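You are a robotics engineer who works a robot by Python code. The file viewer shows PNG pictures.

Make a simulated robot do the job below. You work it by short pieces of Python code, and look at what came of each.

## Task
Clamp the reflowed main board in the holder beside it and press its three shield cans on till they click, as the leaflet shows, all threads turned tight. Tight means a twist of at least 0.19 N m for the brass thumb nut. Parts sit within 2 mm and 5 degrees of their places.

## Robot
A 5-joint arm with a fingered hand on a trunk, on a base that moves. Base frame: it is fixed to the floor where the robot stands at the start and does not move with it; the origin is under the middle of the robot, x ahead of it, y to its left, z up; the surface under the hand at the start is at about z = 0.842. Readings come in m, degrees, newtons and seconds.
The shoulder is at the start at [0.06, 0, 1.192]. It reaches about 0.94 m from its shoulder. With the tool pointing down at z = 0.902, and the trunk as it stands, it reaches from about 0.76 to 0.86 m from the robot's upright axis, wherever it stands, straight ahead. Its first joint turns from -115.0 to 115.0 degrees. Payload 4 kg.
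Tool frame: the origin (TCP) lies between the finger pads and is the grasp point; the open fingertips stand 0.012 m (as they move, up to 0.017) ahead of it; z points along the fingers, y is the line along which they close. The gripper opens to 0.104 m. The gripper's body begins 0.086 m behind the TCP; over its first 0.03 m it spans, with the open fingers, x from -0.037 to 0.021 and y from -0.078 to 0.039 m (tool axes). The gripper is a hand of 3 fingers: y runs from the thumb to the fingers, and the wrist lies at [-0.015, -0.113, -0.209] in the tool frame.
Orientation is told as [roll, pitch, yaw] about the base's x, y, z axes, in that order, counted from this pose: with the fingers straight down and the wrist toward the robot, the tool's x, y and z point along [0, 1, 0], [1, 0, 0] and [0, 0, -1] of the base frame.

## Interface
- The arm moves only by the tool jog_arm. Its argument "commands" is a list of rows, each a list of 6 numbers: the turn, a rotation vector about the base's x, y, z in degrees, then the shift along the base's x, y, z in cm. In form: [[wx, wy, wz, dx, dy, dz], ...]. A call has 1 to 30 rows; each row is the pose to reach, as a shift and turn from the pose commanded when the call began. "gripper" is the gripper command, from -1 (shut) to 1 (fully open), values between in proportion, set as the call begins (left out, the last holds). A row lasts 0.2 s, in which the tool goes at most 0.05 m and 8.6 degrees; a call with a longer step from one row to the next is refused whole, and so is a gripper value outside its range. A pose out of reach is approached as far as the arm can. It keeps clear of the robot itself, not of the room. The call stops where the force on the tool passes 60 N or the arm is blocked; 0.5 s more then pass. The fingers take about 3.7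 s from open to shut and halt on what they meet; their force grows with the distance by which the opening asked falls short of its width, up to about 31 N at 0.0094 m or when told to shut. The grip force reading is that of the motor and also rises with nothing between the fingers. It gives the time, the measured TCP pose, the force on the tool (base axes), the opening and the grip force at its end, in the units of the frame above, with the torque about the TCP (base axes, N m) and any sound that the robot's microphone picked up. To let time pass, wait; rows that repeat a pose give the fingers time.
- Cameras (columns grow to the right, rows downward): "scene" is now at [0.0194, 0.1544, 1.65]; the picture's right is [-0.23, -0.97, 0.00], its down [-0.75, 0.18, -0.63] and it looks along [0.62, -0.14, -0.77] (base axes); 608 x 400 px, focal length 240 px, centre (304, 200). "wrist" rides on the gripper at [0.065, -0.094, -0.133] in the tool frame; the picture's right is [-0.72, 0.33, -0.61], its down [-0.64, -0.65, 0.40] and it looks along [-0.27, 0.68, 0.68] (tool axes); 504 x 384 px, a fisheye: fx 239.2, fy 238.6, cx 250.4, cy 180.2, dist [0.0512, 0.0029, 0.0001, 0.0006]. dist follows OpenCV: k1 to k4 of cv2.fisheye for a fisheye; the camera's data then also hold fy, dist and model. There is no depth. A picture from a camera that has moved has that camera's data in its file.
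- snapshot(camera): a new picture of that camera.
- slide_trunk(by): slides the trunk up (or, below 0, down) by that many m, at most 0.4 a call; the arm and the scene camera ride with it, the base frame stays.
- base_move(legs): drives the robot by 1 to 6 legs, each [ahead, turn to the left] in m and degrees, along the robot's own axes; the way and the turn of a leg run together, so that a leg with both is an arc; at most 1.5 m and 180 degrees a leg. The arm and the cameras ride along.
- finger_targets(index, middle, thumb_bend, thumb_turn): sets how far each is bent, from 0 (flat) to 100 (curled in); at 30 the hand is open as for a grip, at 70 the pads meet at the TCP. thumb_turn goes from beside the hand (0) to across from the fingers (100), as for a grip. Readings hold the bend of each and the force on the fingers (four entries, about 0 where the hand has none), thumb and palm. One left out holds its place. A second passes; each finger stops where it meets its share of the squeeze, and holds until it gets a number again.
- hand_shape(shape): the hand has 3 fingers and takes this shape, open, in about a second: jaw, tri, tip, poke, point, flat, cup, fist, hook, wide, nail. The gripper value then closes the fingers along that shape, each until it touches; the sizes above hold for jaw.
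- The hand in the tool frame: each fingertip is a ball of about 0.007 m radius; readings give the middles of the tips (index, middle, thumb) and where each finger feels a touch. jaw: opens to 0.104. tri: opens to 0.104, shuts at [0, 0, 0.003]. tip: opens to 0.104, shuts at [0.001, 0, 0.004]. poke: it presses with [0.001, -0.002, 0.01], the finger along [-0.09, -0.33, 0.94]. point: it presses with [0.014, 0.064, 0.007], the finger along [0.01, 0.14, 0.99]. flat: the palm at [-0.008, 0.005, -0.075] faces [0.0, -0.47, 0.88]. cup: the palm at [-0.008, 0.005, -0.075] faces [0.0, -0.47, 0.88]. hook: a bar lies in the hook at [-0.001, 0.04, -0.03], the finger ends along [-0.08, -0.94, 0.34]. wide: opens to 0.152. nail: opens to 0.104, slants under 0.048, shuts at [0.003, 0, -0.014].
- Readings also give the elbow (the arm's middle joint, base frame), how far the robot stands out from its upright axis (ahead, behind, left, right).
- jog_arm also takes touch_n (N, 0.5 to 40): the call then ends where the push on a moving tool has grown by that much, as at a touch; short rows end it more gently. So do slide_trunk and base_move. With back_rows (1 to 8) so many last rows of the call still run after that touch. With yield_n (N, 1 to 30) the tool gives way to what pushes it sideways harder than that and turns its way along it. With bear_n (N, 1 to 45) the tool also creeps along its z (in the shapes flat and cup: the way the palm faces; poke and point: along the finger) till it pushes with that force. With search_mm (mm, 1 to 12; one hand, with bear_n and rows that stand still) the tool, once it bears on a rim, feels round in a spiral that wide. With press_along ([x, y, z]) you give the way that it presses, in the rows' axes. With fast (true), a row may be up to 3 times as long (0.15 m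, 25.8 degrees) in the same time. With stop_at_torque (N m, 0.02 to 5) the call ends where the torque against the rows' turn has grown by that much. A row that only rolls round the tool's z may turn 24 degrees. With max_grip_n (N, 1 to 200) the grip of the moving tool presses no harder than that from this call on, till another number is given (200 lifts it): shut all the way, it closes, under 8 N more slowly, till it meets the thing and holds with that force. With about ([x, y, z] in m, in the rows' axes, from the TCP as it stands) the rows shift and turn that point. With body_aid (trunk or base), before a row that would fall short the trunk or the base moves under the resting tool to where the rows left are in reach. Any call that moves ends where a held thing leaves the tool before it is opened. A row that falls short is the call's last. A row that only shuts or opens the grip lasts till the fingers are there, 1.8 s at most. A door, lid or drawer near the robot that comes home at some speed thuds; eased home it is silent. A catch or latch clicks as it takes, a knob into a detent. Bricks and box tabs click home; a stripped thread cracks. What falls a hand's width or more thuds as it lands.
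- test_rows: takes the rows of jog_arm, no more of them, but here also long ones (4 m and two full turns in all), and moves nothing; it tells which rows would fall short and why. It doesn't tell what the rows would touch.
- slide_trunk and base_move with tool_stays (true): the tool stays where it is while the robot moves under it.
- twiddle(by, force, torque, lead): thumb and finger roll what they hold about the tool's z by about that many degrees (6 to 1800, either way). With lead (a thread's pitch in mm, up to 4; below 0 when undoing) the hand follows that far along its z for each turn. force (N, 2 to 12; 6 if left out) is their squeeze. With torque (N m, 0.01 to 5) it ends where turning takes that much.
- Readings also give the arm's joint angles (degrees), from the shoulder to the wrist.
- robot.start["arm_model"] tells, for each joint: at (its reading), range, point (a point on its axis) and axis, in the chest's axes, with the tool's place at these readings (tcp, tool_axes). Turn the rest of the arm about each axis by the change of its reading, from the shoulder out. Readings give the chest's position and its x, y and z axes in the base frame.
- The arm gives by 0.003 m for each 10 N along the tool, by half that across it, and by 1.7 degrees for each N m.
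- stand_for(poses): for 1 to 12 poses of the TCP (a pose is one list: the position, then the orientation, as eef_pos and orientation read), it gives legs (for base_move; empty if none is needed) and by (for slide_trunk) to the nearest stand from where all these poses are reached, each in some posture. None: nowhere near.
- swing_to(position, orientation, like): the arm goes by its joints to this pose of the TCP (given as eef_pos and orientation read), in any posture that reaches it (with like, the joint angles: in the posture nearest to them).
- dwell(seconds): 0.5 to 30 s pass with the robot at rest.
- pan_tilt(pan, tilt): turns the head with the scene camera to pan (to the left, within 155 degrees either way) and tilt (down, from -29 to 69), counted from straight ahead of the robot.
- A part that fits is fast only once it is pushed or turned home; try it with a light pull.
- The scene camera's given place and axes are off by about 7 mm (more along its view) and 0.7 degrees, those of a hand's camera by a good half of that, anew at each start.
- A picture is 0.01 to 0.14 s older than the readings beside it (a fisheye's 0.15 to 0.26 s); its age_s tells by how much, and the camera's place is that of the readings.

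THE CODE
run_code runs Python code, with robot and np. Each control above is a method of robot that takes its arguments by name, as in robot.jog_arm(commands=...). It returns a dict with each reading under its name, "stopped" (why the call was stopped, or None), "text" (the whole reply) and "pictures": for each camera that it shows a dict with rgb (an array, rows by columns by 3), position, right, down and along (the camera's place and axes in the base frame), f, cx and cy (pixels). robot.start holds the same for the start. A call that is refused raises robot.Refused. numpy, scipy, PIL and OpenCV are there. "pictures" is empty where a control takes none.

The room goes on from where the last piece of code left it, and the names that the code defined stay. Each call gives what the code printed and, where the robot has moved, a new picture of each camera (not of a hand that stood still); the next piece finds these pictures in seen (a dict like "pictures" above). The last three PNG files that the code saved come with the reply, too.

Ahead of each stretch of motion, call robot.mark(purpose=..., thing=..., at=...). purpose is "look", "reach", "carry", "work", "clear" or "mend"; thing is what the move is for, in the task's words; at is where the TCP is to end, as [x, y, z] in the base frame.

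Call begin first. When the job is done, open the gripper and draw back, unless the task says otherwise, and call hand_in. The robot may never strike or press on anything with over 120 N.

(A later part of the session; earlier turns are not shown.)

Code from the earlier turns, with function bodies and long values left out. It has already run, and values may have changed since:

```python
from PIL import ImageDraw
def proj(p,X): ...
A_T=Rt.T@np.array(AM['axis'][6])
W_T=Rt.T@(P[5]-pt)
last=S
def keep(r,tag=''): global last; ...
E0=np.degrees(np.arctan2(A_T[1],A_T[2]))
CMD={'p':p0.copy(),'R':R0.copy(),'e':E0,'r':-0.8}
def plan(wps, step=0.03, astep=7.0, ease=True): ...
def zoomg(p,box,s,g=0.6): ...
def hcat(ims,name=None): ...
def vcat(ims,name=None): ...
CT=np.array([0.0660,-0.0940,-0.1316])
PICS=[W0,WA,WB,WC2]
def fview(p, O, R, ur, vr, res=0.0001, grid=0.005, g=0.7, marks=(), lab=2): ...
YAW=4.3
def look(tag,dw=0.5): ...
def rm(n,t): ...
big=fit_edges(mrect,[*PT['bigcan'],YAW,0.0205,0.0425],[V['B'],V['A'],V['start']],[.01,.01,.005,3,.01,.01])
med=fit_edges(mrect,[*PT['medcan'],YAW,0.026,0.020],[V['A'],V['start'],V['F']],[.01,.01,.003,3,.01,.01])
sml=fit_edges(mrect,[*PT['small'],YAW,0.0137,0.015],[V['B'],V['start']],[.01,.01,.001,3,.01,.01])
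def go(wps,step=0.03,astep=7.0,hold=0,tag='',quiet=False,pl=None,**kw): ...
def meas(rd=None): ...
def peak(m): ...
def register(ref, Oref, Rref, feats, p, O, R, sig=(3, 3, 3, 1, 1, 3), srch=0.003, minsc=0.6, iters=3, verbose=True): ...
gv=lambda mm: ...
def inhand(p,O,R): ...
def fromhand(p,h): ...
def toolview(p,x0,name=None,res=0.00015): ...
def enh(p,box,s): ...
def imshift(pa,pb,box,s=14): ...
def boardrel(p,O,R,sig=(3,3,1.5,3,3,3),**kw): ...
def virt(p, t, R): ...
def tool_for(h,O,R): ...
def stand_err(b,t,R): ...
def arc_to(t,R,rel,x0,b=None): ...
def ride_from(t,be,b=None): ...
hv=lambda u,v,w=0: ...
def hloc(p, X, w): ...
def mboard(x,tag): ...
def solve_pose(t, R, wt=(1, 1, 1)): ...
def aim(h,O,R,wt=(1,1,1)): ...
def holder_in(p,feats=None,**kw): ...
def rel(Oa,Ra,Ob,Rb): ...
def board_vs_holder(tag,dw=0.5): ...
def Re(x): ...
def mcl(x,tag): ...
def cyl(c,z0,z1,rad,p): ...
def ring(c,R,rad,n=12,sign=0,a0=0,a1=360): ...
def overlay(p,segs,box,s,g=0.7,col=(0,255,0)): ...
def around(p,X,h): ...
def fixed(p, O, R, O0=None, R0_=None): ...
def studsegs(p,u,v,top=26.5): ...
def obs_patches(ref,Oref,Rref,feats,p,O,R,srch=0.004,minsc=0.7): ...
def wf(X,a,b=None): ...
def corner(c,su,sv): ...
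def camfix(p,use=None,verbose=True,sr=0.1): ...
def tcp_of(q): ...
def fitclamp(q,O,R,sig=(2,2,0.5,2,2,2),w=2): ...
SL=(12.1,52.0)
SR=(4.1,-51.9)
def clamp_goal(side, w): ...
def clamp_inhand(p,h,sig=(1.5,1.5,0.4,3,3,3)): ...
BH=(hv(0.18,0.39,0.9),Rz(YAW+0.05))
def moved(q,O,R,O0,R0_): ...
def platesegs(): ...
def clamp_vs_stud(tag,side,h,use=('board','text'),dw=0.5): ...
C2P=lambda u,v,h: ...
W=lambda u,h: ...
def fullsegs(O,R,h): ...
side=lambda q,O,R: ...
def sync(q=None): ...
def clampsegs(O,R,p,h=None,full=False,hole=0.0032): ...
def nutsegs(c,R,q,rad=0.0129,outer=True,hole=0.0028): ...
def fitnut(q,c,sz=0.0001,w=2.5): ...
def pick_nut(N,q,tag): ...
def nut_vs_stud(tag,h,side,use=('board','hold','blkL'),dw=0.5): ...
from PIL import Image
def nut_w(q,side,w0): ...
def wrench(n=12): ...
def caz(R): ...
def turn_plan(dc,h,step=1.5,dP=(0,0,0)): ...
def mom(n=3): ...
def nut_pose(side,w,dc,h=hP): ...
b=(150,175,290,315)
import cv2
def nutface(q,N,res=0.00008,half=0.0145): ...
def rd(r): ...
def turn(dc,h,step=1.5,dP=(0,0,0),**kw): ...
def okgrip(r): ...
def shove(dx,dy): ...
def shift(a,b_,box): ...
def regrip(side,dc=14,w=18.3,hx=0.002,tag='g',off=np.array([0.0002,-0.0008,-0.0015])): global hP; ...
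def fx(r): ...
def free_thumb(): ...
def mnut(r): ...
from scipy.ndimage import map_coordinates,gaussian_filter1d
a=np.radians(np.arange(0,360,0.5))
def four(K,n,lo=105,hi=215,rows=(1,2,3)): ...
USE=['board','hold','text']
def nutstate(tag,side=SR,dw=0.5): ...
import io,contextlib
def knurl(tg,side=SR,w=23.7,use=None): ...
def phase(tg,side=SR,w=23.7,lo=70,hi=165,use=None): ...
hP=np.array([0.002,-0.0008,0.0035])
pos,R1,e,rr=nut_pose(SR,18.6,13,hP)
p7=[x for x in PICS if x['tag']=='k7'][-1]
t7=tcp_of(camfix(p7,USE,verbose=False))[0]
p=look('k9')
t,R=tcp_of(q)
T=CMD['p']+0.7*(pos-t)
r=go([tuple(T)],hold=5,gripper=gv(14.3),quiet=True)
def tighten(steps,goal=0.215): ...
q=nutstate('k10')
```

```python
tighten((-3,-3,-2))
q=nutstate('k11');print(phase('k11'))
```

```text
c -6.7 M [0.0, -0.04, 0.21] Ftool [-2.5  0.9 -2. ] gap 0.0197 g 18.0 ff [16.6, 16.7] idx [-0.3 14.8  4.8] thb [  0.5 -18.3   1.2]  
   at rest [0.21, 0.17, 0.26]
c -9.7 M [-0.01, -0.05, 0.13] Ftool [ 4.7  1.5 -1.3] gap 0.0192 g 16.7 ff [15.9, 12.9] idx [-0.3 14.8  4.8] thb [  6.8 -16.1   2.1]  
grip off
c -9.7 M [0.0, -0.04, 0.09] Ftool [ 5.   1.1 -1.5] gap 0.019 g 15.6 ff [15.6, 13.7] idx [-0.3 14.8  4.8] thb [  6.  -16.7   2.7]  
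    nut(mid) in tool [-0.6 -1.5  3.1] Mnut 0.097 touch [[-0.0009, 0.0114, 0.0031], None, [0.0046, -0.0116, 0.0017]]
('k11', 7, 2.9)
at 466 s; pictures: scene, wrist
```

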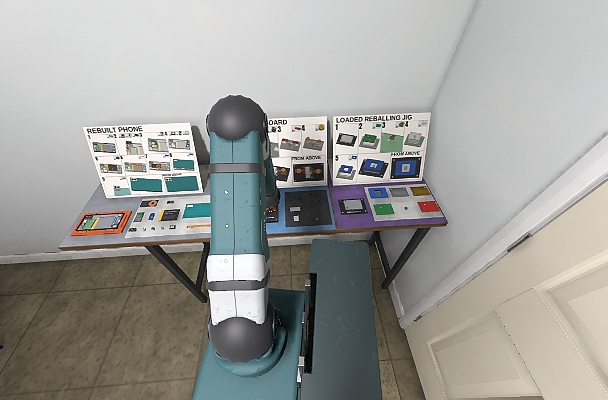

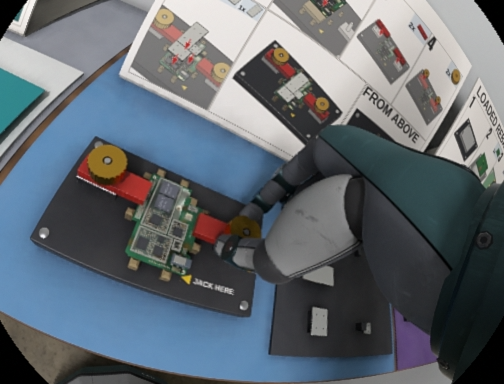

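```python
T=CMD['p']+np.r_[CMD['R'][:2,0],0]*0.0014
r=go([tuple(T)],0.002,hold=1,gripper=gv(32),quiet=True);rd(r)
hP=np.array([0.0024,-0.0008,0.0035]);pos,R1,e,rr=nut_pose(SR,18.4,11,hP)
p7=[x for x in PICS if x['tag']=='k9'][-1];t7=tcp_of(camfix(p7,USE,verbose=False))[0];T=pos+(p7['cmd'][0]-t7)
r=go([(*T,e,rr)],0.003,astep=6,quiet=True)
p=look('k12');q=camfix(p,USE,verbose=False);t,R=tcp_of(q);print('err mm',((pos-t)*1000).round(2),phase('k12'))
T=CMD['p']+0.7*(pos-t)
r=go([tuple(T)],hold=5,gripper=gv(12.6),quiet=True);rd(r)
def tighten(steps,goal=0.215,ft=-2.0):
    for dc in steps:
        if not okgrip(last): print('grip off');break
        if last['moment'][2]>=goal-0.025:
            m=[last['moment'][2]]
            for i in range(2): m.append(keep(robot.dwell(seconds=0.5))['moment'][2])
            print('   at rest',m)
            if np.mean(m)>=goal: break
        d=np.clip(0.4*(fx(last)-ft)/3300,-0.0005,0.0005)
        r=turn(dc,hP,step=1.5,dP=tuple(np.r_[CMD['R'][:2,0]*d,0]))
tighten((-7,-4,-2,-2,-1.5,-1.5),goal=0.228,ft=-2.5)
q=nutstate('k13');print(phase('k13'))
```

```text
c -9.7 M [0.0, 0.04, 0.02] Ftool [ 1.  -0.2 -0.2] gap 0.0333 g 0.1 ff [0.0, 0.0] idx [ 0.  23.3  3.9] thb [ -0.1 -23.7   3. ]  
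err mm [ 0.45 -1.23 -0.1 ] ('k12', 11, 4.5)
c 13.2 M [-0.03, 0.01, -0.02] Ftool [ 0.5 -0.7 -0.1] gap 0.0178 g 16.8 ff [17.8, 18.4] idx [-0.3 15.8  3.9] thb [  1.4 -16.7   3.2]  
c 6.2 M [0.03, 0.01, 0.04] Ftool [ 2.3 -0.8 -0.1] gap 0.018 g 17.9 ff [18.0, 18.1] idx [ 0.1 15.9  4.6] thb [ -0.8 -18.1   2.9]  
c 2.2 M [0.0, 0.03, 0.07] Ftool [ 1.6 -0.1 -0.3] gap 0.018 g 18.1 ff [18.2, 18.1] idx [ 0.1 15.9  4.6] thb [ -2.3 -17.7   3. ]  
c 0.2 M [-0.05, -0.01, 0.09] Ftool [ 0.3 -1.  -0.5] gap 0.018 g 17.8 ff [17.7, 18.2] idx [ 1.5 15.4  4. ] thb [ -2.7 -17.3   3.1]  
c -1.8 M [0.0, 0.02, 0.15] Ftool [ 0.9 -0.1 -1.4] gap 0.0179 g 18.0 ff [18.4, 18.2] idx [-0.1 14.9  3.5] thb [ -2.3 -18.    2.5]  
c -3.3 M [-0.01, -0.06, 0.16] Ftool [-1.4  1.6 -3.1] gap 0.0175 g 18.1 ff [18.8, 17.2] idx [-0.1 14.9  3.5] thb [ -1.7 -17.7   3.4]  
c -4.8 M [0.01, -0.02, 0.13] Ftool [-2.6  0.6 -0.5] gap 0.0187 g 17.7 ff [16.9, 17.2] idx [ 1.7 14.8  4.1] thb [ -0.9 -16.6   2.9]  
c -4.8 M [-0.03, -0.08, 0.08] Ftool [-3.9 -0.1 -1.3] gap 0.019 g 20.7 ff [19.9, 20.8] idx [ 2.9 16.   2.9] thb [ -0.5 -17.    2.5]  
    nut(mid) in tool [ 0.6 -0.3  2.8] Mnut 0.079 touch [[0.0025, 0.0122, 0.004], None, [0.0015, -0.0123, 0.0019]]
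('k13', 10, 6.1)
at 477 s; pictures: scene, wrist
```

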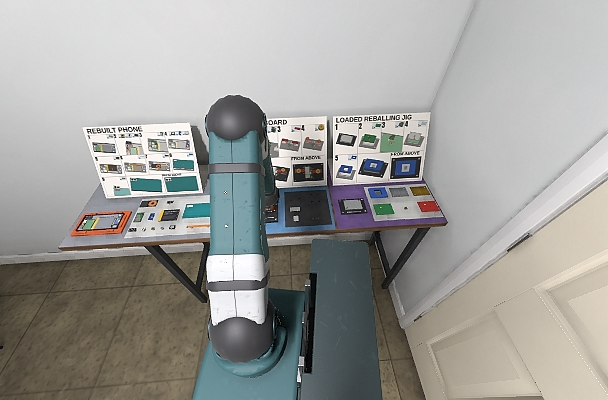

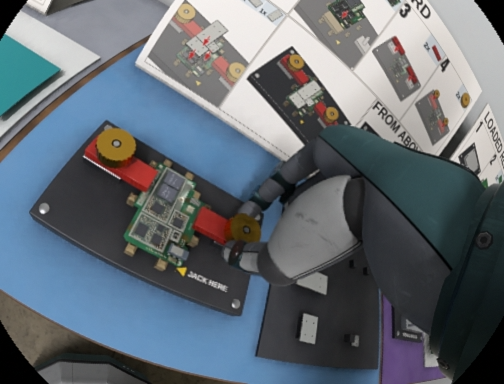

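```python
tighten((-1.5,-1.5,-1.5,-1.5),goal=0.228,ft=-3.0)
q=nutstate('k14');print(phase('k14'))
```

```text
c -6.3 M [-0.04, -0.07, 0.11] Ftool [-4.5  0.3 -1.6] gap 0.0184 g 19.7 ff [19.3, 20.8] idx [ 3.4 16.1  3.5] thb [ -0.5 -17.    2.5]  
c -7.8 M [0.06, 0.0, 0.06] Ftool [ 7.7 15.7  1.3] gap 0.0143 g 14.5 ff [17.3, 4.6] idx [ 1.9 10.1  1.9] thb [10.9  8.2 -7.3]  
grip off
c -7.8 M [0.02, -0.02, 0.02] Ftool [ 7.6 13.3 -0.4] gap 0.0132 g 5.4 ff [6.4, 13.5] idx [ 0.3 11.5  3.5] thb [ 9.9  7.2 -6. ]  
    nut(mid) in tool [-1.  -6.1  3.3] Mnut 0.057 touch [[0.0028, 0.0076, 0.0023], None, [0.0048, 0.0059, 0.0013]]
('k14', 7, 4.0)
at 479 s; pictures: scene, wrist
```

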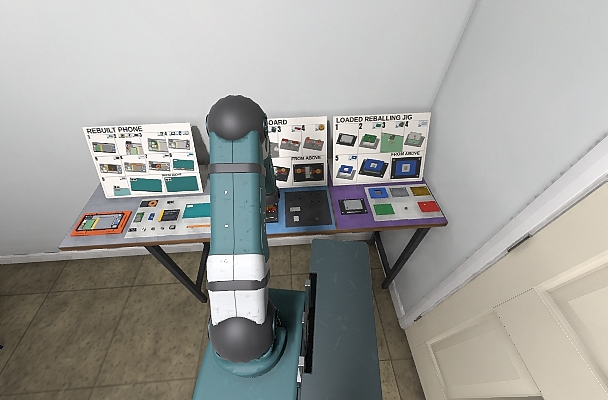

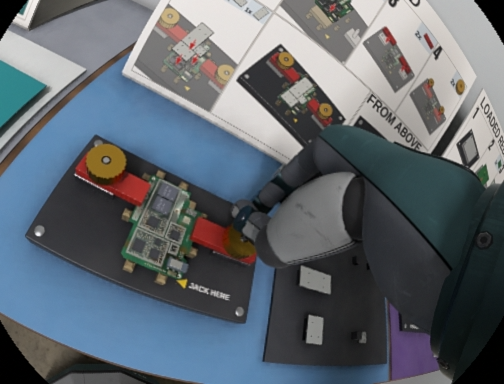

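```python
P0=CMD['p'].copy();ex=np.r_[CMD['R'][:2,0],0]
robot.mark(purpose='mend',thing='second brass thumb nut',at=[float(x) for x in P0+[0,0,0.011]])
r=go([tuple(P0+ex*0.002),tuple(P0+ex*0.004+[0,0,0.002]),tuple(P0+ex*0.004+[0,0,0.006]),(*(P0+[0,0,0.011]),E0,0)],0.004,hold=1,gripper=gv(34),quiet=True);rd(r)
q=nutstate('k15');print([phase(k) for k in ('k6','k7','k8','k9','k10','k11','k12','k13','k14','k15')]);print([phase(k,lo=105,hi=215) for k in ('k6','k9','k12','k15')]);print(nut_w(q,SR,23.6))
ims=[]
for tg in ['k6','k7','k9','k10','k11','k12','k13','k15']:
    qq=camfix([x for x in PICS if x['tag']==tg][-1],USE,verbose=False);im,rad=nutface(qq,hv(*SR,23.6),0.0001,0.016);ims.append(np.clip(im*1.5,0,255).astype(np.uint8))
Image.fromarray(np.vstack([np.hstack(ims[:4]),np.hstack(ims[4:8])])).save('a.png')
```

```text
c 2.1 M [0.01, 0.0, 0.05] Ftool [ 0.2  1.  -0.3] gap 0.0328 g 0.0 ff [0.1, 0.0] idx [-0.5 24.5  4.4] thb [  0.4 -26.    2.8]  
c 2.1 M [0.04, -0.01, -0.01] Ftool [-0.  -0.2  0.1] gap 0.0328 g 0.0 ff [0.0, 0.0] idx [-0.5 24.5  4.4] thb [  0.4 -26.    2.8]  
    nut(mid) in tool [ 2.1 -0.3 13.5] Mnut -0.010 touch None
[('k6', 6, 2.7), ('k7', 15, 2.9), ('k8', 10, 0.6), ('k9', 11, 14.1), ('k10', 9, 7.8), ('k11', 7, 2.9), ('k12', 11, 4.5), ('k13', 10, 6.1), ('k14', 7, 4.0), ('k15', 14, 4.6)]
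[('k6', 7, 4.9), ('k9', 14, 14.6), ('k12', 16, 5.1), ('k15', 14, 5.8)]
n 54 rms px 0.43 x [0.0041, -0.0519, 0.0233, 0.0128, 0.0032] sd [0.0, 0.0, 0.0001, 0.0, 0.0001]
23.348829363725308
at 482 s; pictures: scene, wrist, a.png
```

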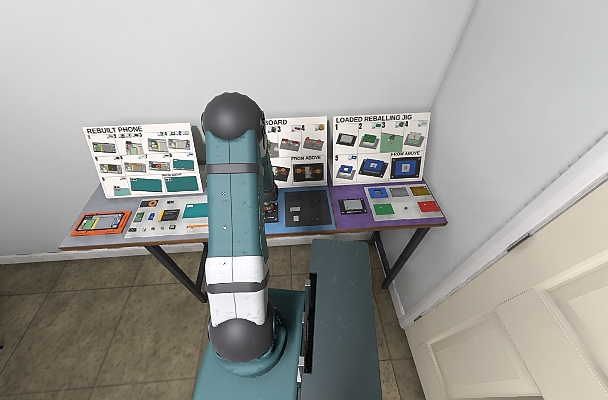

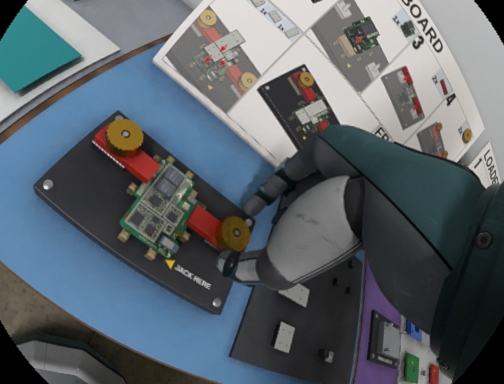

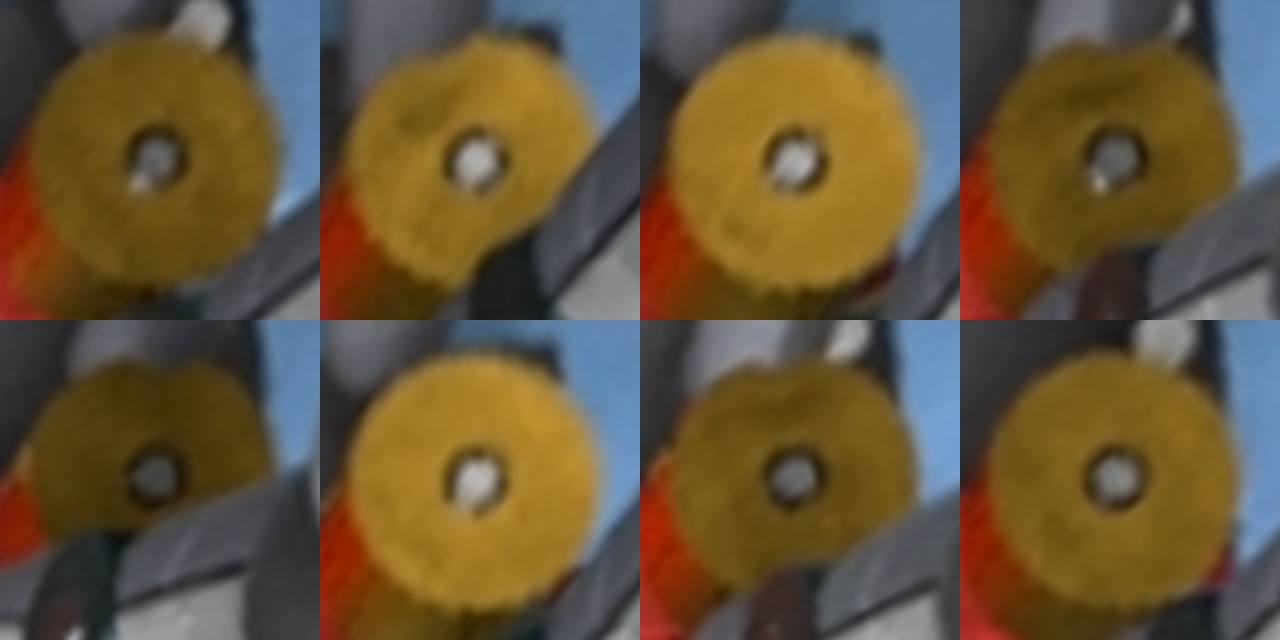

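```python
hP=np.array([0.0022,-0.0008,0.0035]);pos,R1,e,rr=nut_pose(SR,18.4,13,hP)
t,R=tcp_of(q);T=CMD['p']+(pos-t)
robot.mark(purpose='work',thing='second brass thumb nut',at=[float(x) for x in pos])
r=go([(*T,e,rr)],0.003,astep=6,quiet=True)
p=look('k16');q=camfix(p,USE,verbose=False);t,R=tcp_of(q);print('err mm',((pos-t)*1000).round(2),phase('k16'))
T=CMD['p']+0.7*(pos-t)
r=go([tuple(T)],hold=5,gripper=gv(14.2),quiet=True);rd(r)
r=turn(-17,hP,step=2.4,stop_at_torque=0.2)
q=nutstate('k17');print(phase('k17'))
```

```text
err mm [-0.18 -0.59  0.47] ('k16', 12, 5.3)
c 15.4 M [-0.02, 0.02, 0.02] Ftool [-1.  -0.8  0.2] gap 0.0195 g 19.2 ff [17.7, 19.1] idx [ 0.2 15.7  4.1] thb [  1.7 -17.3   2.9]  
c -1.6 M [-0.01, -0.03, 0.14] Ftool [-0.3  0.2 -0.8] gap 0.0189 g 15.0 ff [14.2, 14.9] idx [ 0.5 16.6  3.4] thb [ -1.3 -18.2   3.4]  
c -1.6 M [0.01, -0.01, 0.13] Ftool [-1.2 -0.8 -0.2] gap 0.0204 g 18.3 ff [14.6, 15.6] idx [ 0.5 16.6  3.4] thb [ -0.1 -16.5   2.4]  
    nut(mid) in tool [ 1.2 -0.4  3.7] Mnut 0.128 touch [[0.0006, 0.0125, 0.0034], None, [0.0014, -0.0126, 0.0032]]
('k17', 5, 5.1)
at 489 s; pictures: scene, wrist
```

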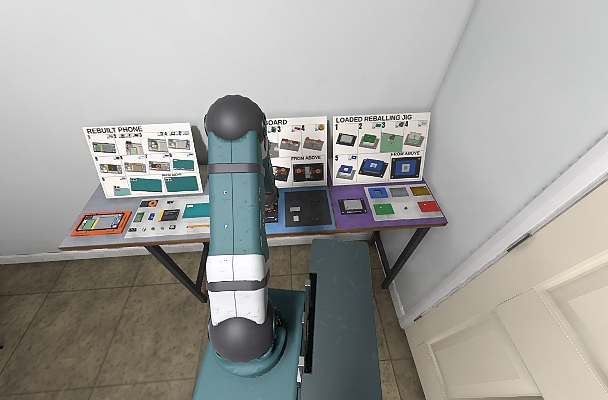

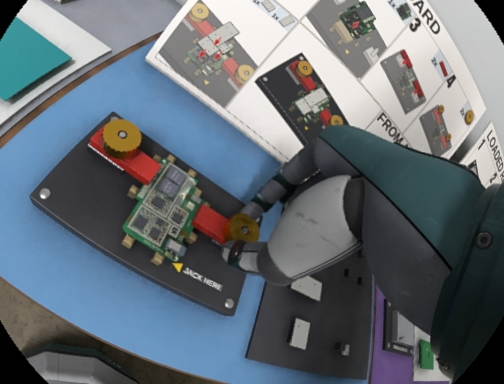

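```python
tighten((-4,-2,-2,-2),goal=0.222,ft=-2.0)
q=nutstate('k18');print(phase('k18'))
```

```text
c -5.6 M [0.0, 0.0, 0.14] Ftool [-3.7 -0.4 -0.8] gap 0.0204 g 19.8 ff [17.1, 18.0] idx [ 2.1 15.9  3.7] thb [ -0.1 -16.5   2.4]  
c -7.6 M [-0.04, 0.0, 0.23] Ftool [ 0.4 -0.1  0. ] gap 0.0198 g 17.5 ff [17.3, 17.5] idx [ 0.4 16.4  3. ] thb [ -0.2 -17.9   2.9]  
   at rest [0.23, 0.23, 0.25]
c -7.6 M [0.02, 0.04, 0.27] Ftool [ 0.6 -0.4  0.1] gap 0.0198 g 17.7 ff [17.1, 17.7] idx [ 0.4 16.4  3. ] thb [ -0.2 -17.9   2.9]  
    nut(mid) in tool [ 1.5 -0.5  3.7] Mnut 0.270 touch [[0.0004, 0.0114, 0.0034], None, [0.0011, -0.0134, 0.0029]]
('k18', 12, 4.5)
at 493 s; pictures: scene, wrist
```

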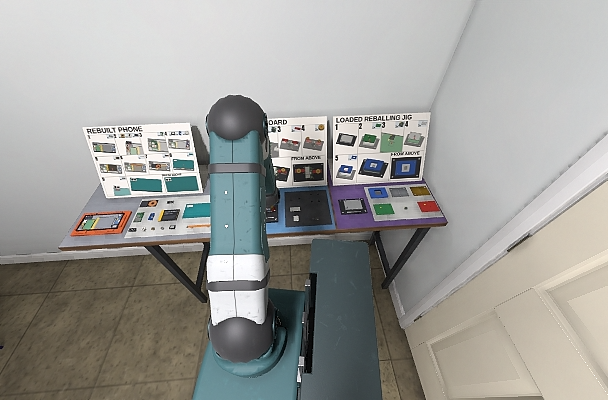

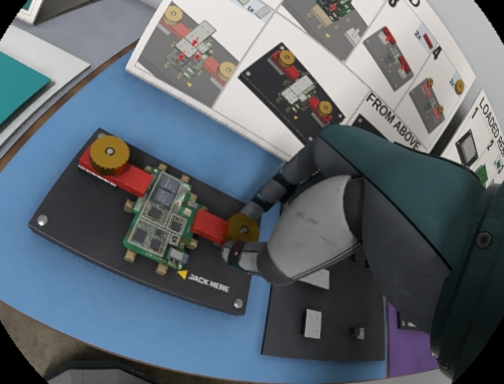

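```python
P0=CMD['p'].copy()
robot.mark(purpose='clear',thing='second brass thumb nut',at=[float(P0[0]),float(P0[1]),0.925])
pl=plan([tuple(P0)])*3+plan([(P0[0],P0[1],P0[2]+0.004),(P0[0],P0[1],P0[2]+0.015),(P0[0],P0[1],0.925)],0.012)
r=go(None,pl=pl,gripper=gv(40),quiet=True);rd(r)
p=look('c0');q=camfix(p,USE+['mat','big','med']);print(phase('c0',lo=105,hi=215))
print(big,med,sml,BH)
```

```text
c -7.7 M [-0.01, -0.01, -0.02] Ftool [0.  0.8 0. ] gap 0.0411 g 0.0 ff [0.1, 0.0] idx [ 0.1 27.4  4. ] thb [ -0.1 -28.2   2.8]  
c0 n 26 rms 0.19 [ 0.06  0.05  0.01  0.04  0.94 -0.71]
('c0', 7, 3.6)
[0.69764399 0.01849858 0.85512823 4.26485026 0.02047799 0.0422525 ] [0.64971603 0.01284865 0.85548177 4.22767428 0.02605962 0.01985215] [ 0.65523884 -0.07206729  0.84837063  4.37651747  0.01310404  0.01420892] (array([0.68018929, 0.17107585, 0.86459657]), array([[ 0.99711932, -0.07584891,  0.        ],
       [ 0.07584891,  0.99711932,  0.        ],
       [ 0.        ,  0.        ,  1.        ]]))
at 497 s; pictures: scene, wrist
```

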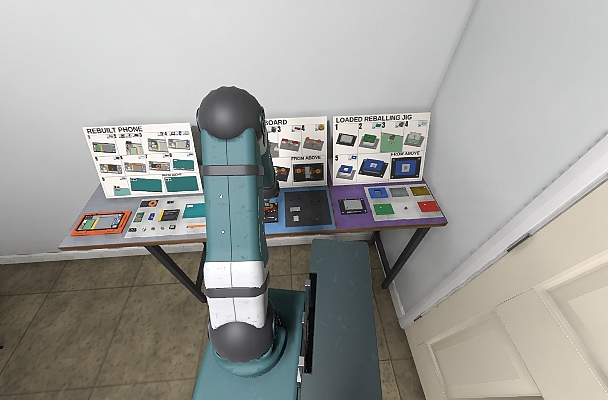

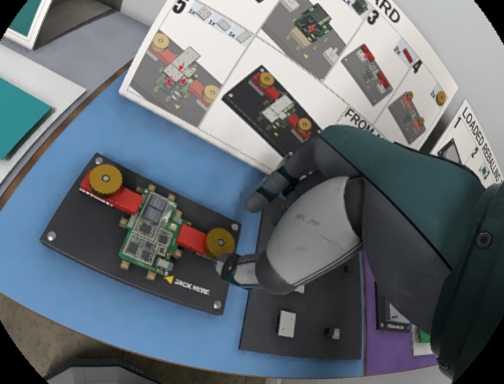

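```python
def pic(tg): return [x for x in PICS if x['tag']==tg][-1]
QR=[camfix(pic(tg),USE,verbose=False) for tg in ['k4','k5','k6','k7','k8','k9','k10','k11','k12','k13','k15','k16','k17','k18']]
QL=[camfix(pic(tg),['board','hold','blkL'],verbose=False) for tg in ['n1f','n1g','n1k','n1t','n1w']]
def avgview(Qs,w,ur=(-0.036,0.036),vr=(-0.028,0.028),res=0.00008):
    A=[np.asarray(fview(q_,hv(0,0,w),YAW,ur,vr,res,0,1.0)).astype(np.float32) for q_ in Qs];return np.mean(A,0)
def gridim(A,ur,vr,res,sharp=1.0,marks=()):
    A=A+sharp*(A-cv2.GaussianBlur(A,(0,0),0.0006/res));im=Image.fromarray(np.clip(A*1.35,0,255).astype(np.uint8));d=ImageDraw.Draw(im)
    for u in np.arange(np.ceil(ur[0]/0.005),ur[1]/0.005):
        for v in np.arange(np.ceil(vr[0]/0.005),vr[1]/0.005):
            i=(ur[1]-u*0.005)/res;j=(vr[1]-v*0.005)/res;d.ellipse([j-1,i-1,j+1,i+1],fill=(0,255,255) if u and v else (255,0,255))
        d.text((2,(ur[1]-u*0.005)/res-5),'%g'%(u*5),fill=(255,255,0))
    for v in np.arange(np.ceil(vr[0]/0.005),vr[1]/0.005): d.text(((vr[1]-v*0.005)/res-6,2),'%g'%(v*5),fill=(255,255,0))
    for (u0,u1,v0,v1) in marks: d.rectangle([(vr[1]-v1/1000)/res,(ur[1]-u1/1000)/res,(vr[1]-v0/1000)/res,(ur[1]-u0/1000)/res],outline=(255,0,0))
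    return im
ur=(-0.040,0.040);vr=(-0.030,0.030)
hcat([gridim(avgview(QR,2.0,ur,vr),ur,vr,0.00008),gridim(avgview(QL[1:3],2.0,ur,vr),ur,vr,0.00008)],'a.png')
hcat([zoomg(pic('k1'),(150,0,310,110),6,0.9),zoomg(pic('n1g'),(220,30,320,160),6,0.9)],'b.png')
hcat([zoomg(pic('k2g'),(10,130,130,310),6,0.7),zoomg(pic('k2g'),(155,260,220,320),12,0.6)],'c.png')
```

```text
at 497 s; pictures: a.png, b.png, c.png
```

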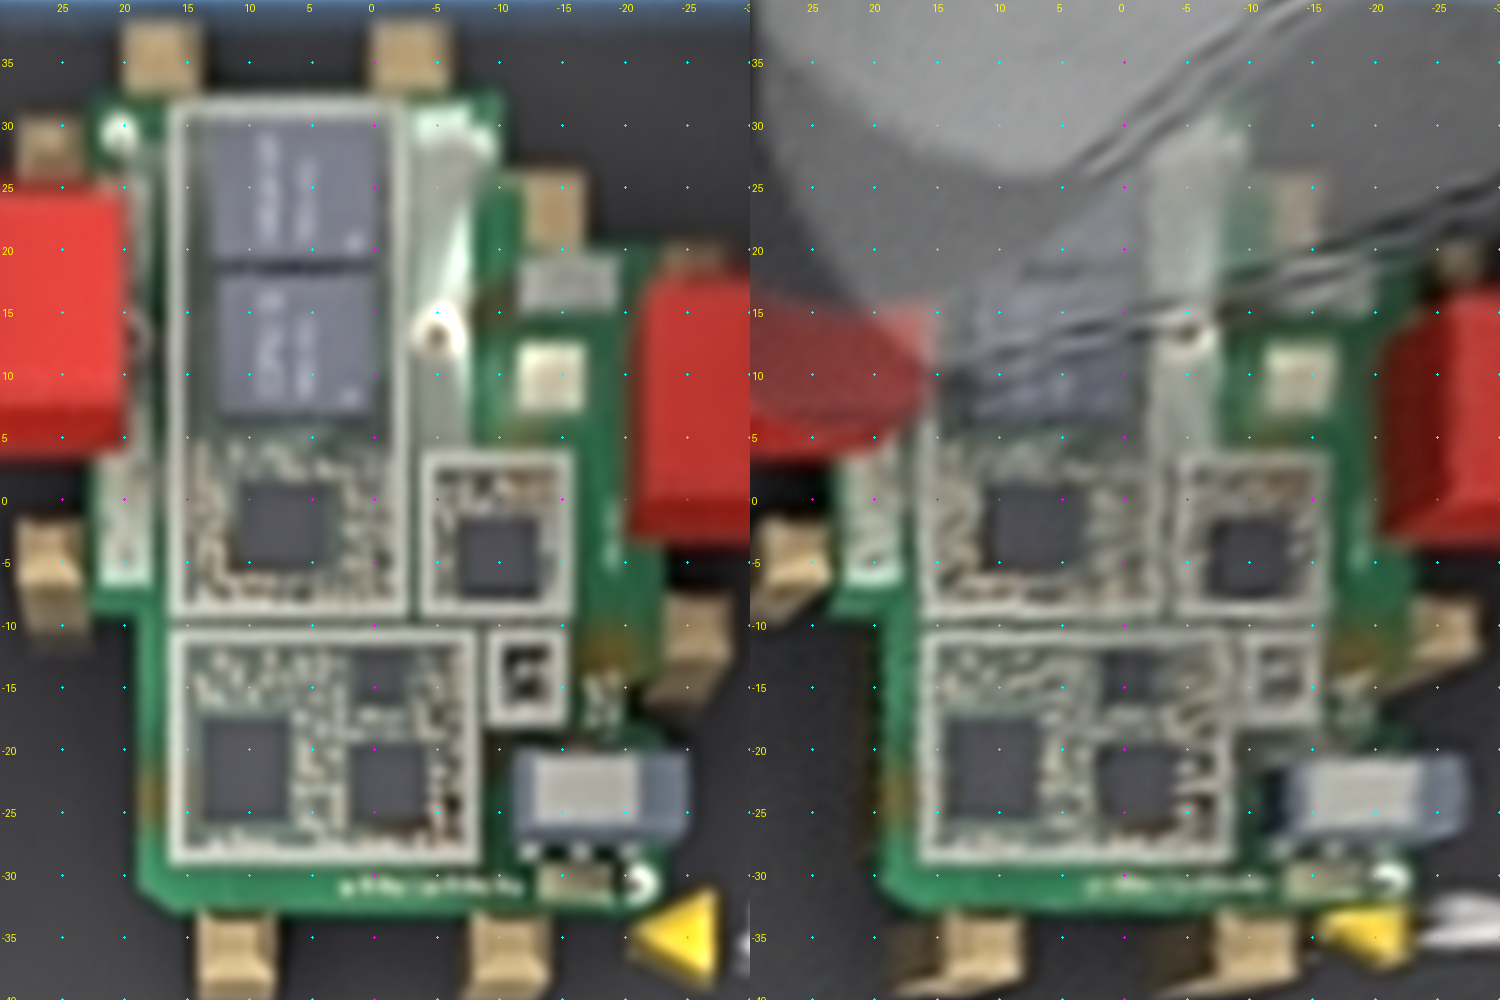

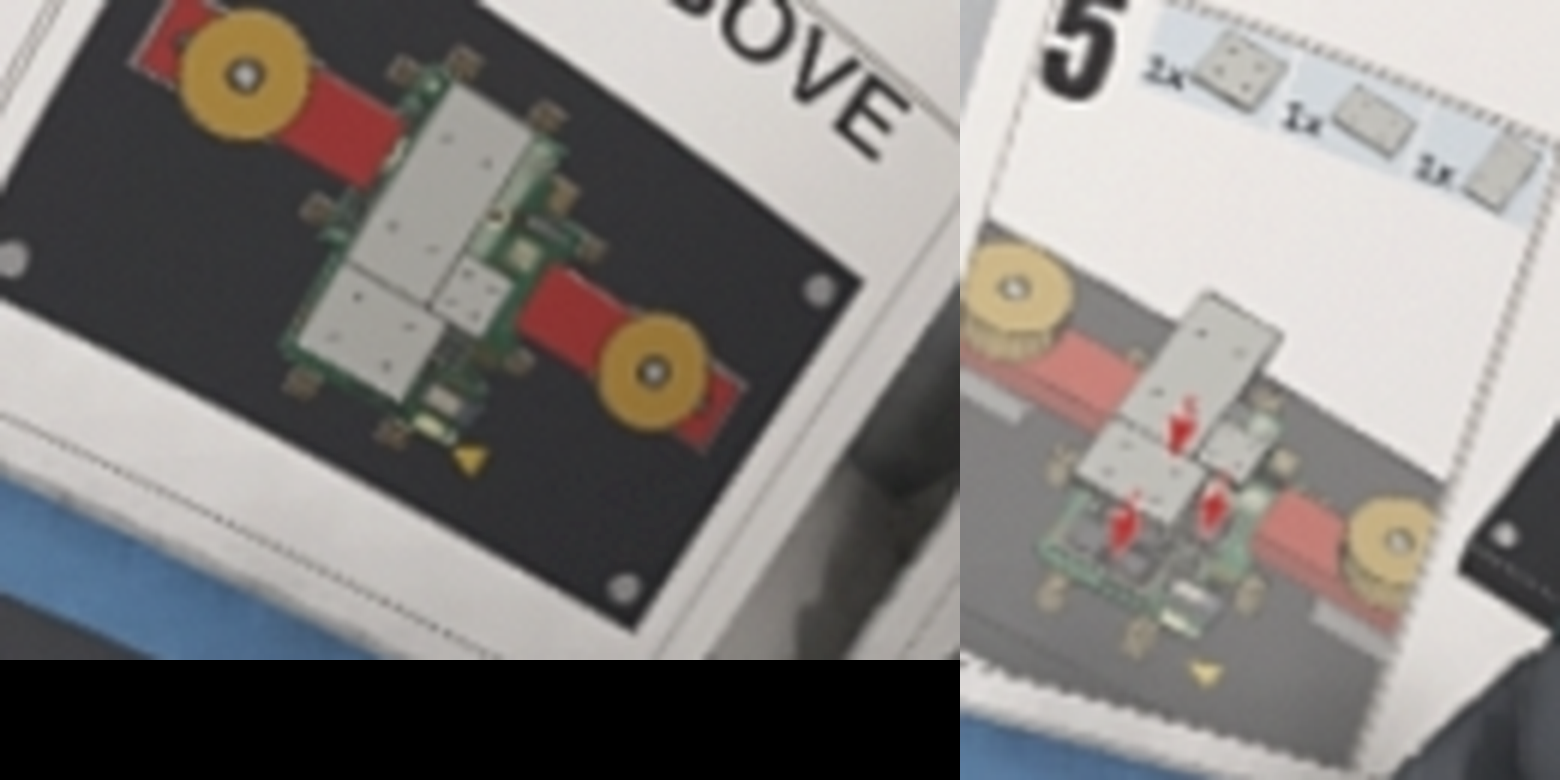

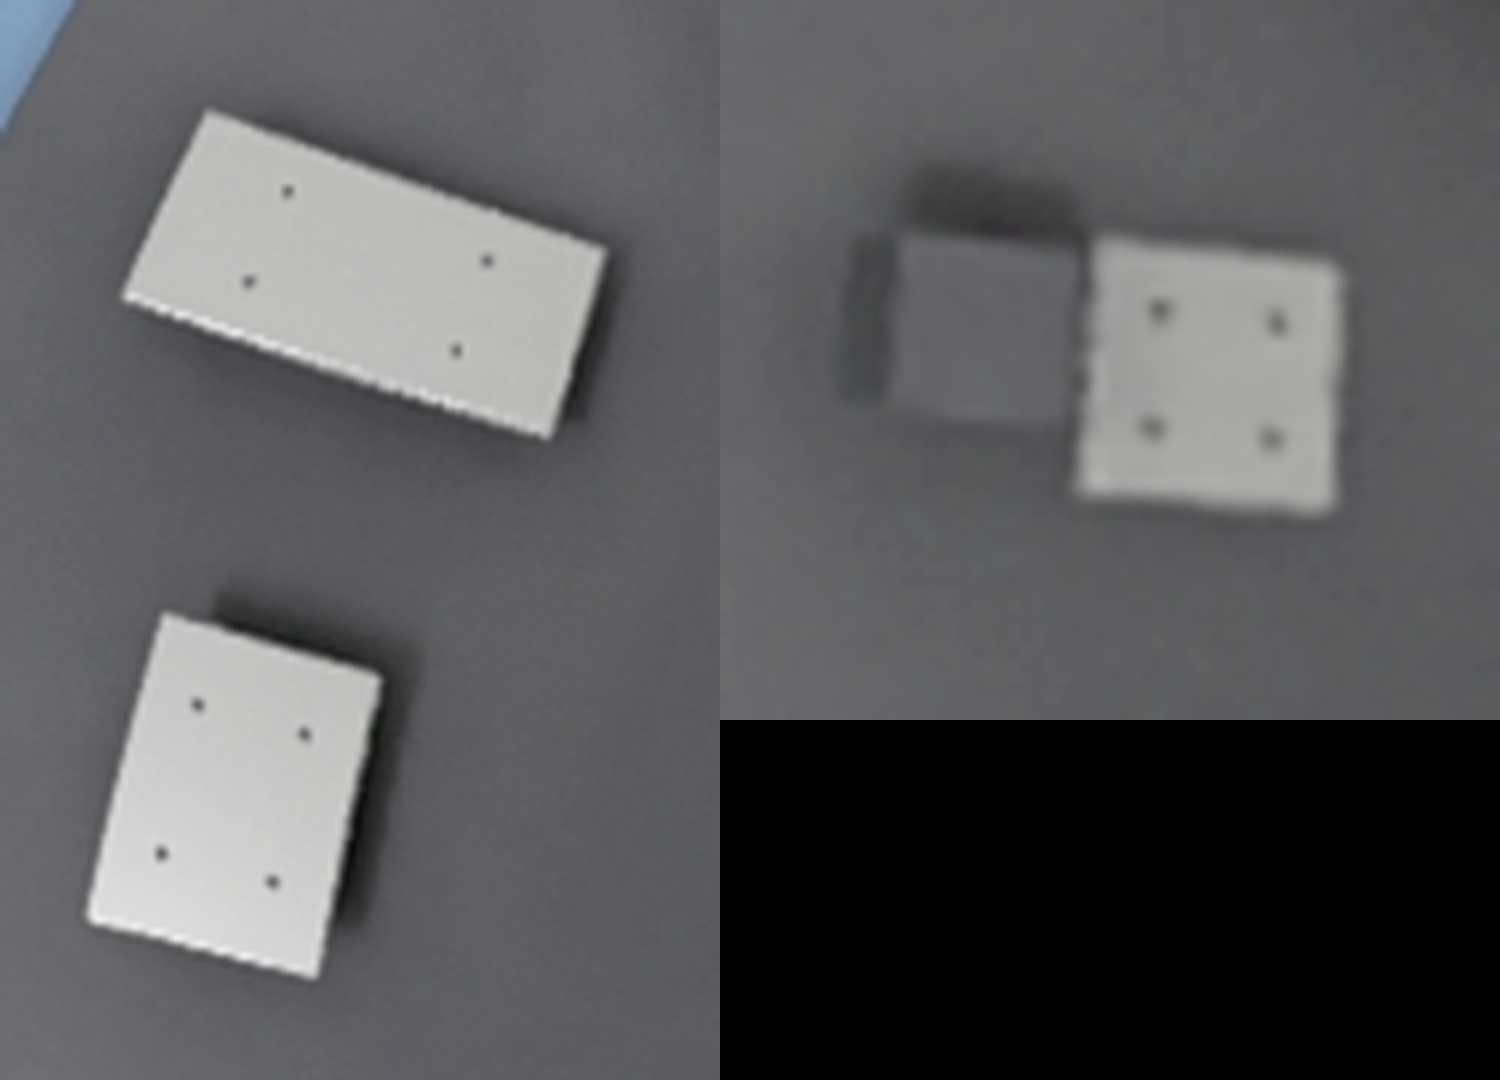

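```python
for x in PICS:
    r_=x['rd']
    if r_.get('time_s',0)<190: print(x['tag'],r_.get('time_s'),r_.get('shape'),r_.get('finger_gap'),r_.get('grasp_force'),r_.get('eef_pos'),r_.get('orientation'),[r_['fingertips'][i] for i in (0,2)],r_.get('touch'))
```

```text
9337] [21.1, 0.5, -79.5] [[-0.0001, 0.0477, 0.0032], [0.0002, -0.0497, 0.0026]] None
F 29.7 tip 0.0829 0.1 [0.7737, 0.019, 0.9002] [21.0, 0.4, -80.5] [[-0.0001, 0.0477, 0.0032], [0.0002, -0.0497, 0.0026]] None
G 33.7 tip 0.0834 0.1 [0.77, 0.0196, 0.8569] [21.0, 0.4, -80.6] [[0.0006, 0.049, 0.0039], [0.0002, -0.0497, 0.0026]] [[-0.0054, 0.054, 0.01], None, None]
H 36.6 tip 0.0453 5.9 [0.7701, 0.0205, 0.8639] [21.0, 0.2, -80.6] [[-0.0007, 0.029, 0.0035], [0.0007, -0.032, 0.0033]] [[-0.0013, 0.0292, 0.0095], None, [-0.0008, -0.0332, 0.0104]]
I 38.5 tip 0.0845 0.1 [0.77, 0.0209, 0.8689] [21.0, 0.2, -80.6] [[0.0009, 0.0493, 0.004], [0.0005, -0.0501, 0.0033]] None
H2 41.7 tip 0.0624 6.6 [0.7695, 0.0222, 0.8574] [21.3, -0.5, -80.3] [[0.0012, 0.0362, 0.0044], [-0.0001, -0.0401, 0.003]] [[-0.0014, 0.0342, 0.0066], None, [-0.0035, -0.0384, 0.0076]]
J 44.1 tip 0.0572 0.0 [0.7698, 0.0227, 0.8941] [21.2, -0.4, -80.3] [[-0.0003, 0.0361, 0.0042], [0.0003, -0.0372, 0.0026]] None
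K 46.7 tip 0.0775 0.1 [0.7707, 0.0291, 0.8563] [17.7, -1.2, -75.9] [[-0.0008, 0.0451, 0.0028], [0.0002, -0.0458, 0.0031]] None
L 49.1 tip 0.0625 6.1 [0.7699, 0.0294, 0.8573] [17.7, -1.3, -75.9] [[-0.0004, 0.0376, 0.0041], [0.0001, -0.0383, 0.0029]] [[-0.001, 0.0348, 0.006], None, [-0.001, -0.0329, 0.0038]]
M 49.9 tip 0.0624 6.3 [0.7699, 0.0296, 0.859] [17.6, -1.2, -75.9] [[0.0001, 0.0373, 0.0039], [0.0001, -0.0383, 0.0029]] [[0.0004, 0.0333, 0.0037], None, [-0.0004, -0.0319, 0.0031]]
M2 50.4 tip 0.0624 6.3 [0.77, 0.0296, 0.8593] [17.6, -1.2, -75.9] [[0.0001, 0.0373, 0.0039], [0.0001, -0.0383, 0.0029]] [[0.0002, 0.0335, 0.0038], None, [-0.0013, -0.0318, 0.0033]]
M3 51.4 tip 0.0624 6.0 [0.7701, 0.0296, 0.8594] [17.6, -1.2, -75.9] [[0.0001, 0.0373, 0.0039], [0.0001, -0.0383, 0.0029]] [[-0.0005, 0.0329, 0.0048], None, [-0.0002, -0.0324, 0.0029]]
N 55.8 tip 0.0624 5.8 [0.6763, 0.2012, 0.9248] [17.7, -1.1, -73.7] [[0.0001, 0.0373, 0.0039], [0.0001, -0.0383, 0.0029]] [[-0.0002, 0.0334, 0.0038], None, [-0.0012, -0.0323, 0.0032]]
O 61.2 tip 0.0624 5.9 [0.6783, 0.1533, 0.9253] [17.4, -1.0, 3.2] [[0.0001, 0.0373, 0.0039], [0.0001, -0.0383, 0.0029]] [[-0.0002, 0.0332, 0.0039], None, [-0.0013, -0.0315, 0.0033]]
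P 63.3 tip 0.0624 6.2 [0.6816, 0.1733, 0.8791] [15.4, -1.2, 7.4] [[0.0001, 0.0373, 0.0039], [0.0001, -0.0383, 0.0029]] [[0.0, 0.0326, 0.004], None, [-0.0006, -0.0319, 0.0027]]
Q 67.0 tip 0.0624 6.0 [0.6804, 0.1745, 0.8715] [15.4, -1.2, 7.5] [[0.0001, 0.0373, 0.0039], [-0.0007, -0.0384, 0.0031]] [[-0.0001, 0.0331, 0.004], None, [-0.0001, -0.0343, 0.0053]]
R 69.7 tip 0.0626 6.0 [0.6793, 0.1753, 0.8705] [15.3, -1.1, 7.7] [[0.0001, 0.0373, 0.0039], [-0.0007, -0.0384, 0.0031]] [[-0.0002, 0.0328, 0.005], None, [0.001, -0.0348, 0.0048]]
S 73.7 tip 0.08 0.1 [0.7018, 0.1382, 0.9188] [15.4, -1.2, 3.5] [[0.0004, 0.0457, 0.0041], [-0.0006, -0.0468, 0.0025]] None
T 77.2 jaw 0.097 0.1 [0.754, -0.1953, 0.9173] [15.3, -1.2, -38.2] [[0.0065, 0.057, 0.0039], [0.0002, -0.0586, 0.0025]] None
U 82.1 jaw 0.0239 0.0 [0.7453, -0.0825, 0.8815] [-8.5, 0.2, 4.3] [[0.0062, 0.0192, 0.0044], [-0.0001, -0.02, 0.0027]] None
V 85.4 jaw 0.013 10.0 [0.7452, -0.0782, 0.8598] [-8.2, 0.1, 4.4] [[0.0067, 0.0117, 0.0036], [-0.0005, -0.0134, 0.0028]] [[0.0073, 0.0065, 0.0044], [-0.0114, 0.0083, 0.0038], [0.0005, -0.009, 0.0032]]
W 87.0 jaw 0.0137 9.6 [0.7454, -0.0803, 0.8895] [-8.2, 0.1, 4.4] [[0.0067, 0.0117, 0.0036], [0.001, -0.0137, 0.002]] [[0.007, 0.0068, 0.0036], [-0.0106, 0.0067, 0.0036], [0.0015, -0.0091, 0.002]]
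X 92.9 jaw 0.0126 9.5 [0.621, -0.0507, 0.9245] [-8.6, -0.9, -171.9] [[0.0054, 0.0119, 0.0038], [-0.0005, -0.0139, 0.0023]] [[0.0051, 0.0062, 0.004], [-0.0104, 0.0083, 0.0031], [-0.0004, -0.0093, 0.0024]]
Y 97.6 jaw 0.0132 9.7 [0.6857, 0.2264, 0.8976] [-7.3, -1.5, -176.8] [[0.0054, 0.0119, 0.0038], [0.0013, -0.0141, 0.0022]] [[0.0052, 0.0065, 0.0041], [-0.01, 0.0072, 0.0028], [0.0016, -0.0089, 0.0034]]
Z 99.2 jaw 0.013 14.8 [0.6877, 0.2245, 0.8925] [-7.3, -1.0, -176.9] [[0.0069, 0.0119, 0.0035], [0.0013, -0.0141, 0.0022]] [[0.0058, 0.0084, 0.0037], [-0.0104, 0.0072, 0.0031], [0.0012, -0.0078, 0.0021]]
Z2 101.1 jaw 0.0127 15.1 [0.6869, 0.2227, 0.8943] [-7.4, -1.0, -176.9] [[0.0069, 0.0119, 0.0035], [0.0007, -0.0138, 0.0013]] [[0.0045, 0.0069, 0.0038], [-0.0121, 0.0082, 0.0029], [0.0002, -0.0096, 0.0025]]
Z3 103.8 jaw 0.0126 15.3 [0.6888, 0.2238, 0.8868] [-7.3, -1.1, -177.2] [[0.0069, 0.0119, 0.0035], [-0.001, -0.0134, 0.0014]] [[0.0054, 0.0069, 0.0039], [-0.012, 0.0079, 0.0032], [0.0009, -0.0088, 0.0029]]
Z4 108.3 jaw 0.0126 15.2 [0.6882, 0.2233, 0.8728] [-7.7, -1.6, -176.8] [[0.0047, 0.0115, 0.0044], [-0.001, -0.0134, 0.0014]] [[0.0045, 0.0074, 0.0041], [-0.0122, 0.0078, 0.0033], [-0.0005, -0.0093, 0.0035]]
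Z5 111.0 jaw 0.0285 0.0 [0.6888, 0.2224, 0.9096] [-7.8, -1.6, -176.9] [[0.0058, 0.0209, 0.0041], [-0.0003, -0.0213, 0.0037]] None
c2a 123.1 tip 0.029 0.1 [0.7743, -0.0944, 0.8844] [-2.7, 0.2, 4.4] [[-0.0004, 0.021, 0.0036], [-0.0005, -0.0225, 0.0029]] None
c2b 127.5 tip 0.0286 0.0 [0.77, -0.0964, 0.8585] [-2.7, -0.1, 4.3] [[0.0005, 0.0199, 0.0042], [-0.0005, -0.0225, 0.0029]] [[0.0037, 0.0214, 0.0119], None, None]
c2c 130.4 tip 0.0181 9.9 [0.7768, -0.0935, 0.8615] [0.9, -1.3, -0.6] [[0.0024, 0.0089, 0.0014], [0.0012, -0.0092, 0.0002]] [[-0.0028, 0.0068, 0.0072], None, [-0.0035, -0.0094, 0.008]]
c2d 132.0 tip 0.018 9.1 [0.7756, -0.0946, 0.8676] [0.9, -1.3, -0.7] [[0.0024, 0.0089, 0.0014], [0.0012, -0.0092, 0.0002]] [[-0.004, 0.0067, 0.0074], None, [-0.004, -0.0085, 0.0078]]
c2e 134.6 tip 0.0217 0.1 [0.7772, -0.0927, 0.8606] [0.8, -1.2, -0.6] [[0.0005, 0.0177, 0.0036], [-0.0002, -0.0212, 0.0038]] [None, None, [0.0051, -0.0208, 0.0075]]
c2f 137.9 tip 0.0156 6.1 [0.7774, -0.095, 0.8588] [-0.9, -1.7, 1.7] [[0.0009, 0.0125, 0.0039], [0.0013, -0.0135, 0.0016]] [[0.0006, 0.0068, 0.0051], None, [0.001, -0.0088, 0.0051]]
c2g 141.4 tip 0.009 0.1 [0.7782, -0.0958, 0.8635] [-0.9, -3.0, 1.6] [[0.0006, 0.0105, 0.0037], [0.0005, -0.0116, 0.0032]] [None, None, [0.0005, -0.0093, 0.0093]]
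c2h 146.4 nail 0.0262 0.0 [0.7743, -0.0675, 0.8605] [-0.6, -3.0, 3.8] [[0.0022, 0.0206, -0.0135], [0.0022, -0.021, -0.0148]] None
c2i 150.4 nail 0.0265 0.0 [0.7746, -0.0691, 0.8394] [-1.1, -1.0, 4.6] [[0.0022, 0.0206, -0.0135], [0.0022, -0.021, -0.0148]] [[0.0053, 0.0155, -0.0071], None, [0.0017, -0.0206, -0.0073]]
c2j 152.9 nail 0.0124 5.2 [0.7751, -0.0691, 0.8391] [-1.1, -1.1, 4.6] [[0.0029, 0.0119, -0.0146], [0.0029, -0.015, -0.0155]] [[0.0042, 0.008, -0.0098], None, [0.0022, -0.0095, -0.0135]]
c2k 154.7 nail 0.0116 5.1 [0.7748, -0.0689, 0.8547] [-1.1, -1.0, 4.6] [[0.0026, 0.012, -0.0128], [0.0029, -0.015, -0.0155]] [[0.0026, 0.0068, -0.0132], None, [0.0015, -0.0084, -0.013]]
c2l 160.4 nail 0.0106 5.7 [0.6886, 0.1304, 0.8839] [-0.4, -3.2, 4.0] [[0.0026, 0.012, -0.0128], [0.0029, -0.015, -0.0155]] [[0.002, 0.0076, -0.0122], None, [0.0023, -0.0084, -0.0141]]
c2m 163.8 nail 0.012 4.8 [0.6898, 0.1317, 0.8782] [-0.8, -2.7, 4.6] [[0.0023, 0.012, -0.0136], [0.0029, -0.015, -0.0155]] [[0.0017, 0.0069, -0.0118], None, [0.0043, -0.0089, -0.0135]]
c2n 166.3 nail 0.012 5.2 [0.6896, 0.1315, 0.8758] [-0.8, -2.7, 4.6] [[0.0023, 0.012, -0.0136], [0.0018, -0.0149, -0.0145]] [[0.0021, 0.007, -0.0115], None, [0.0024, -0.0088, -0.0131]]
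c2o 171.8 nail 0.0125 5.1 [0.6889, 0.1317, 0.8572] [-0.8, -2.7, 4.6] [[0.0023, 0.012, -0.0136], [0.0019, -0.0135, -0.0152]] [[0.0016, 0.0067, -0.0134], None, [0.003, -0.0085, -0.0128]]
n0 175.8 nail 0.0298 0.0 [0.7052, 0.0707, 0.8999] [0.1, 0.0, -3.3] [[0.0024, 0.0213, -0.0138], [0.0033, -0.023, -0.0152]] None
n1 181.4 tip 0.0321 0.0 [0.6982, -0.0487, 0.8822] [0.1, 0.1, -16.1] [[0.0011, 0.0244, 0.005], [-0.0008, -0.0266, 0.003]] None
n2 183.1 tip 0.0321 0.2 [0.7363, -0.0186, 0.8797] [0.2, 0.2, -12.2] [[0.0011, 0.0244, 0.005], [-0.0008, -0.0266, 0.003]] None
n1g 186.5 tip 0.0186 7.5 [0.7378, -0.0206, 0.8603] [0.1, 0.1, -12.2] [[0.0014, 0.0159, 0.0046], [0.0, -0.0182, 0.0026]] [[0.0001, 0.0122, 0.0043], None, [-0.0007, -0.0134, 0.0036]]
at 497 s; pictures: none, as the robot has not moved
```

```python
bb=(200,150,320,290)
vcat([hcat([zoomg(pic(k),bb,5,0.6) for k in ('c2h','c2i','c2j')],'a.png') or Image.open('a.png').copy(),hcat([zoomg(pic(k),bb,5,0.6) for k in ('c2k','c2l','n0')],'a.png') or Image.open('a.png').copy()],'a.png')
for k in ('c2h','c2i','c2j','c2k','n0'): print(pic(k)['rd']['fingertips'],pic(k)['rd']['bend'])
print(CT,W_T,A_T)
```

```text
[[0.0022, 0.0206, -0.0135], [-0.0085, -0.0046, -0.0472], [0.0022, -0.021, -0.0148]] [71.0, 93.0, 50.0, 100.0]
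[[0.0022, 0.0206, -0.0135], [-0.0085, -0.0046, -0.0472], [0.0022, -0.021, -0.0148]] [71.0, 93.0, 50.0, 100.0]
[[0.0029, 0.0119, -0.0146], [-0.0091, -0.0032, -0.0575], [0.0029, -0.015, -0.0155]] [74.0, 100.0, 50.0, 100.0]
[[0.0026, 0.012, -0.0128], [-0.0091, -0.0032, -0.0575], [0.0029, -0.015, -0.0155]] [74.0, 100.0, 50.0, 100.0]
[[0.0024, 0.0213, -0.0138], [-0.009, -0.0036, -0.0473], [0.0033, -0.023, -0.0152]] [70.0, 93.0, 50.0, 100.0]
[ 0.066  -0.094  -0.1316] [-0.01513869 -0.11344474 -0.20927062] [1.9710000e-05 6.0174167e-01 7.9866620e-01]
at 497 s; pictures: a.png
```

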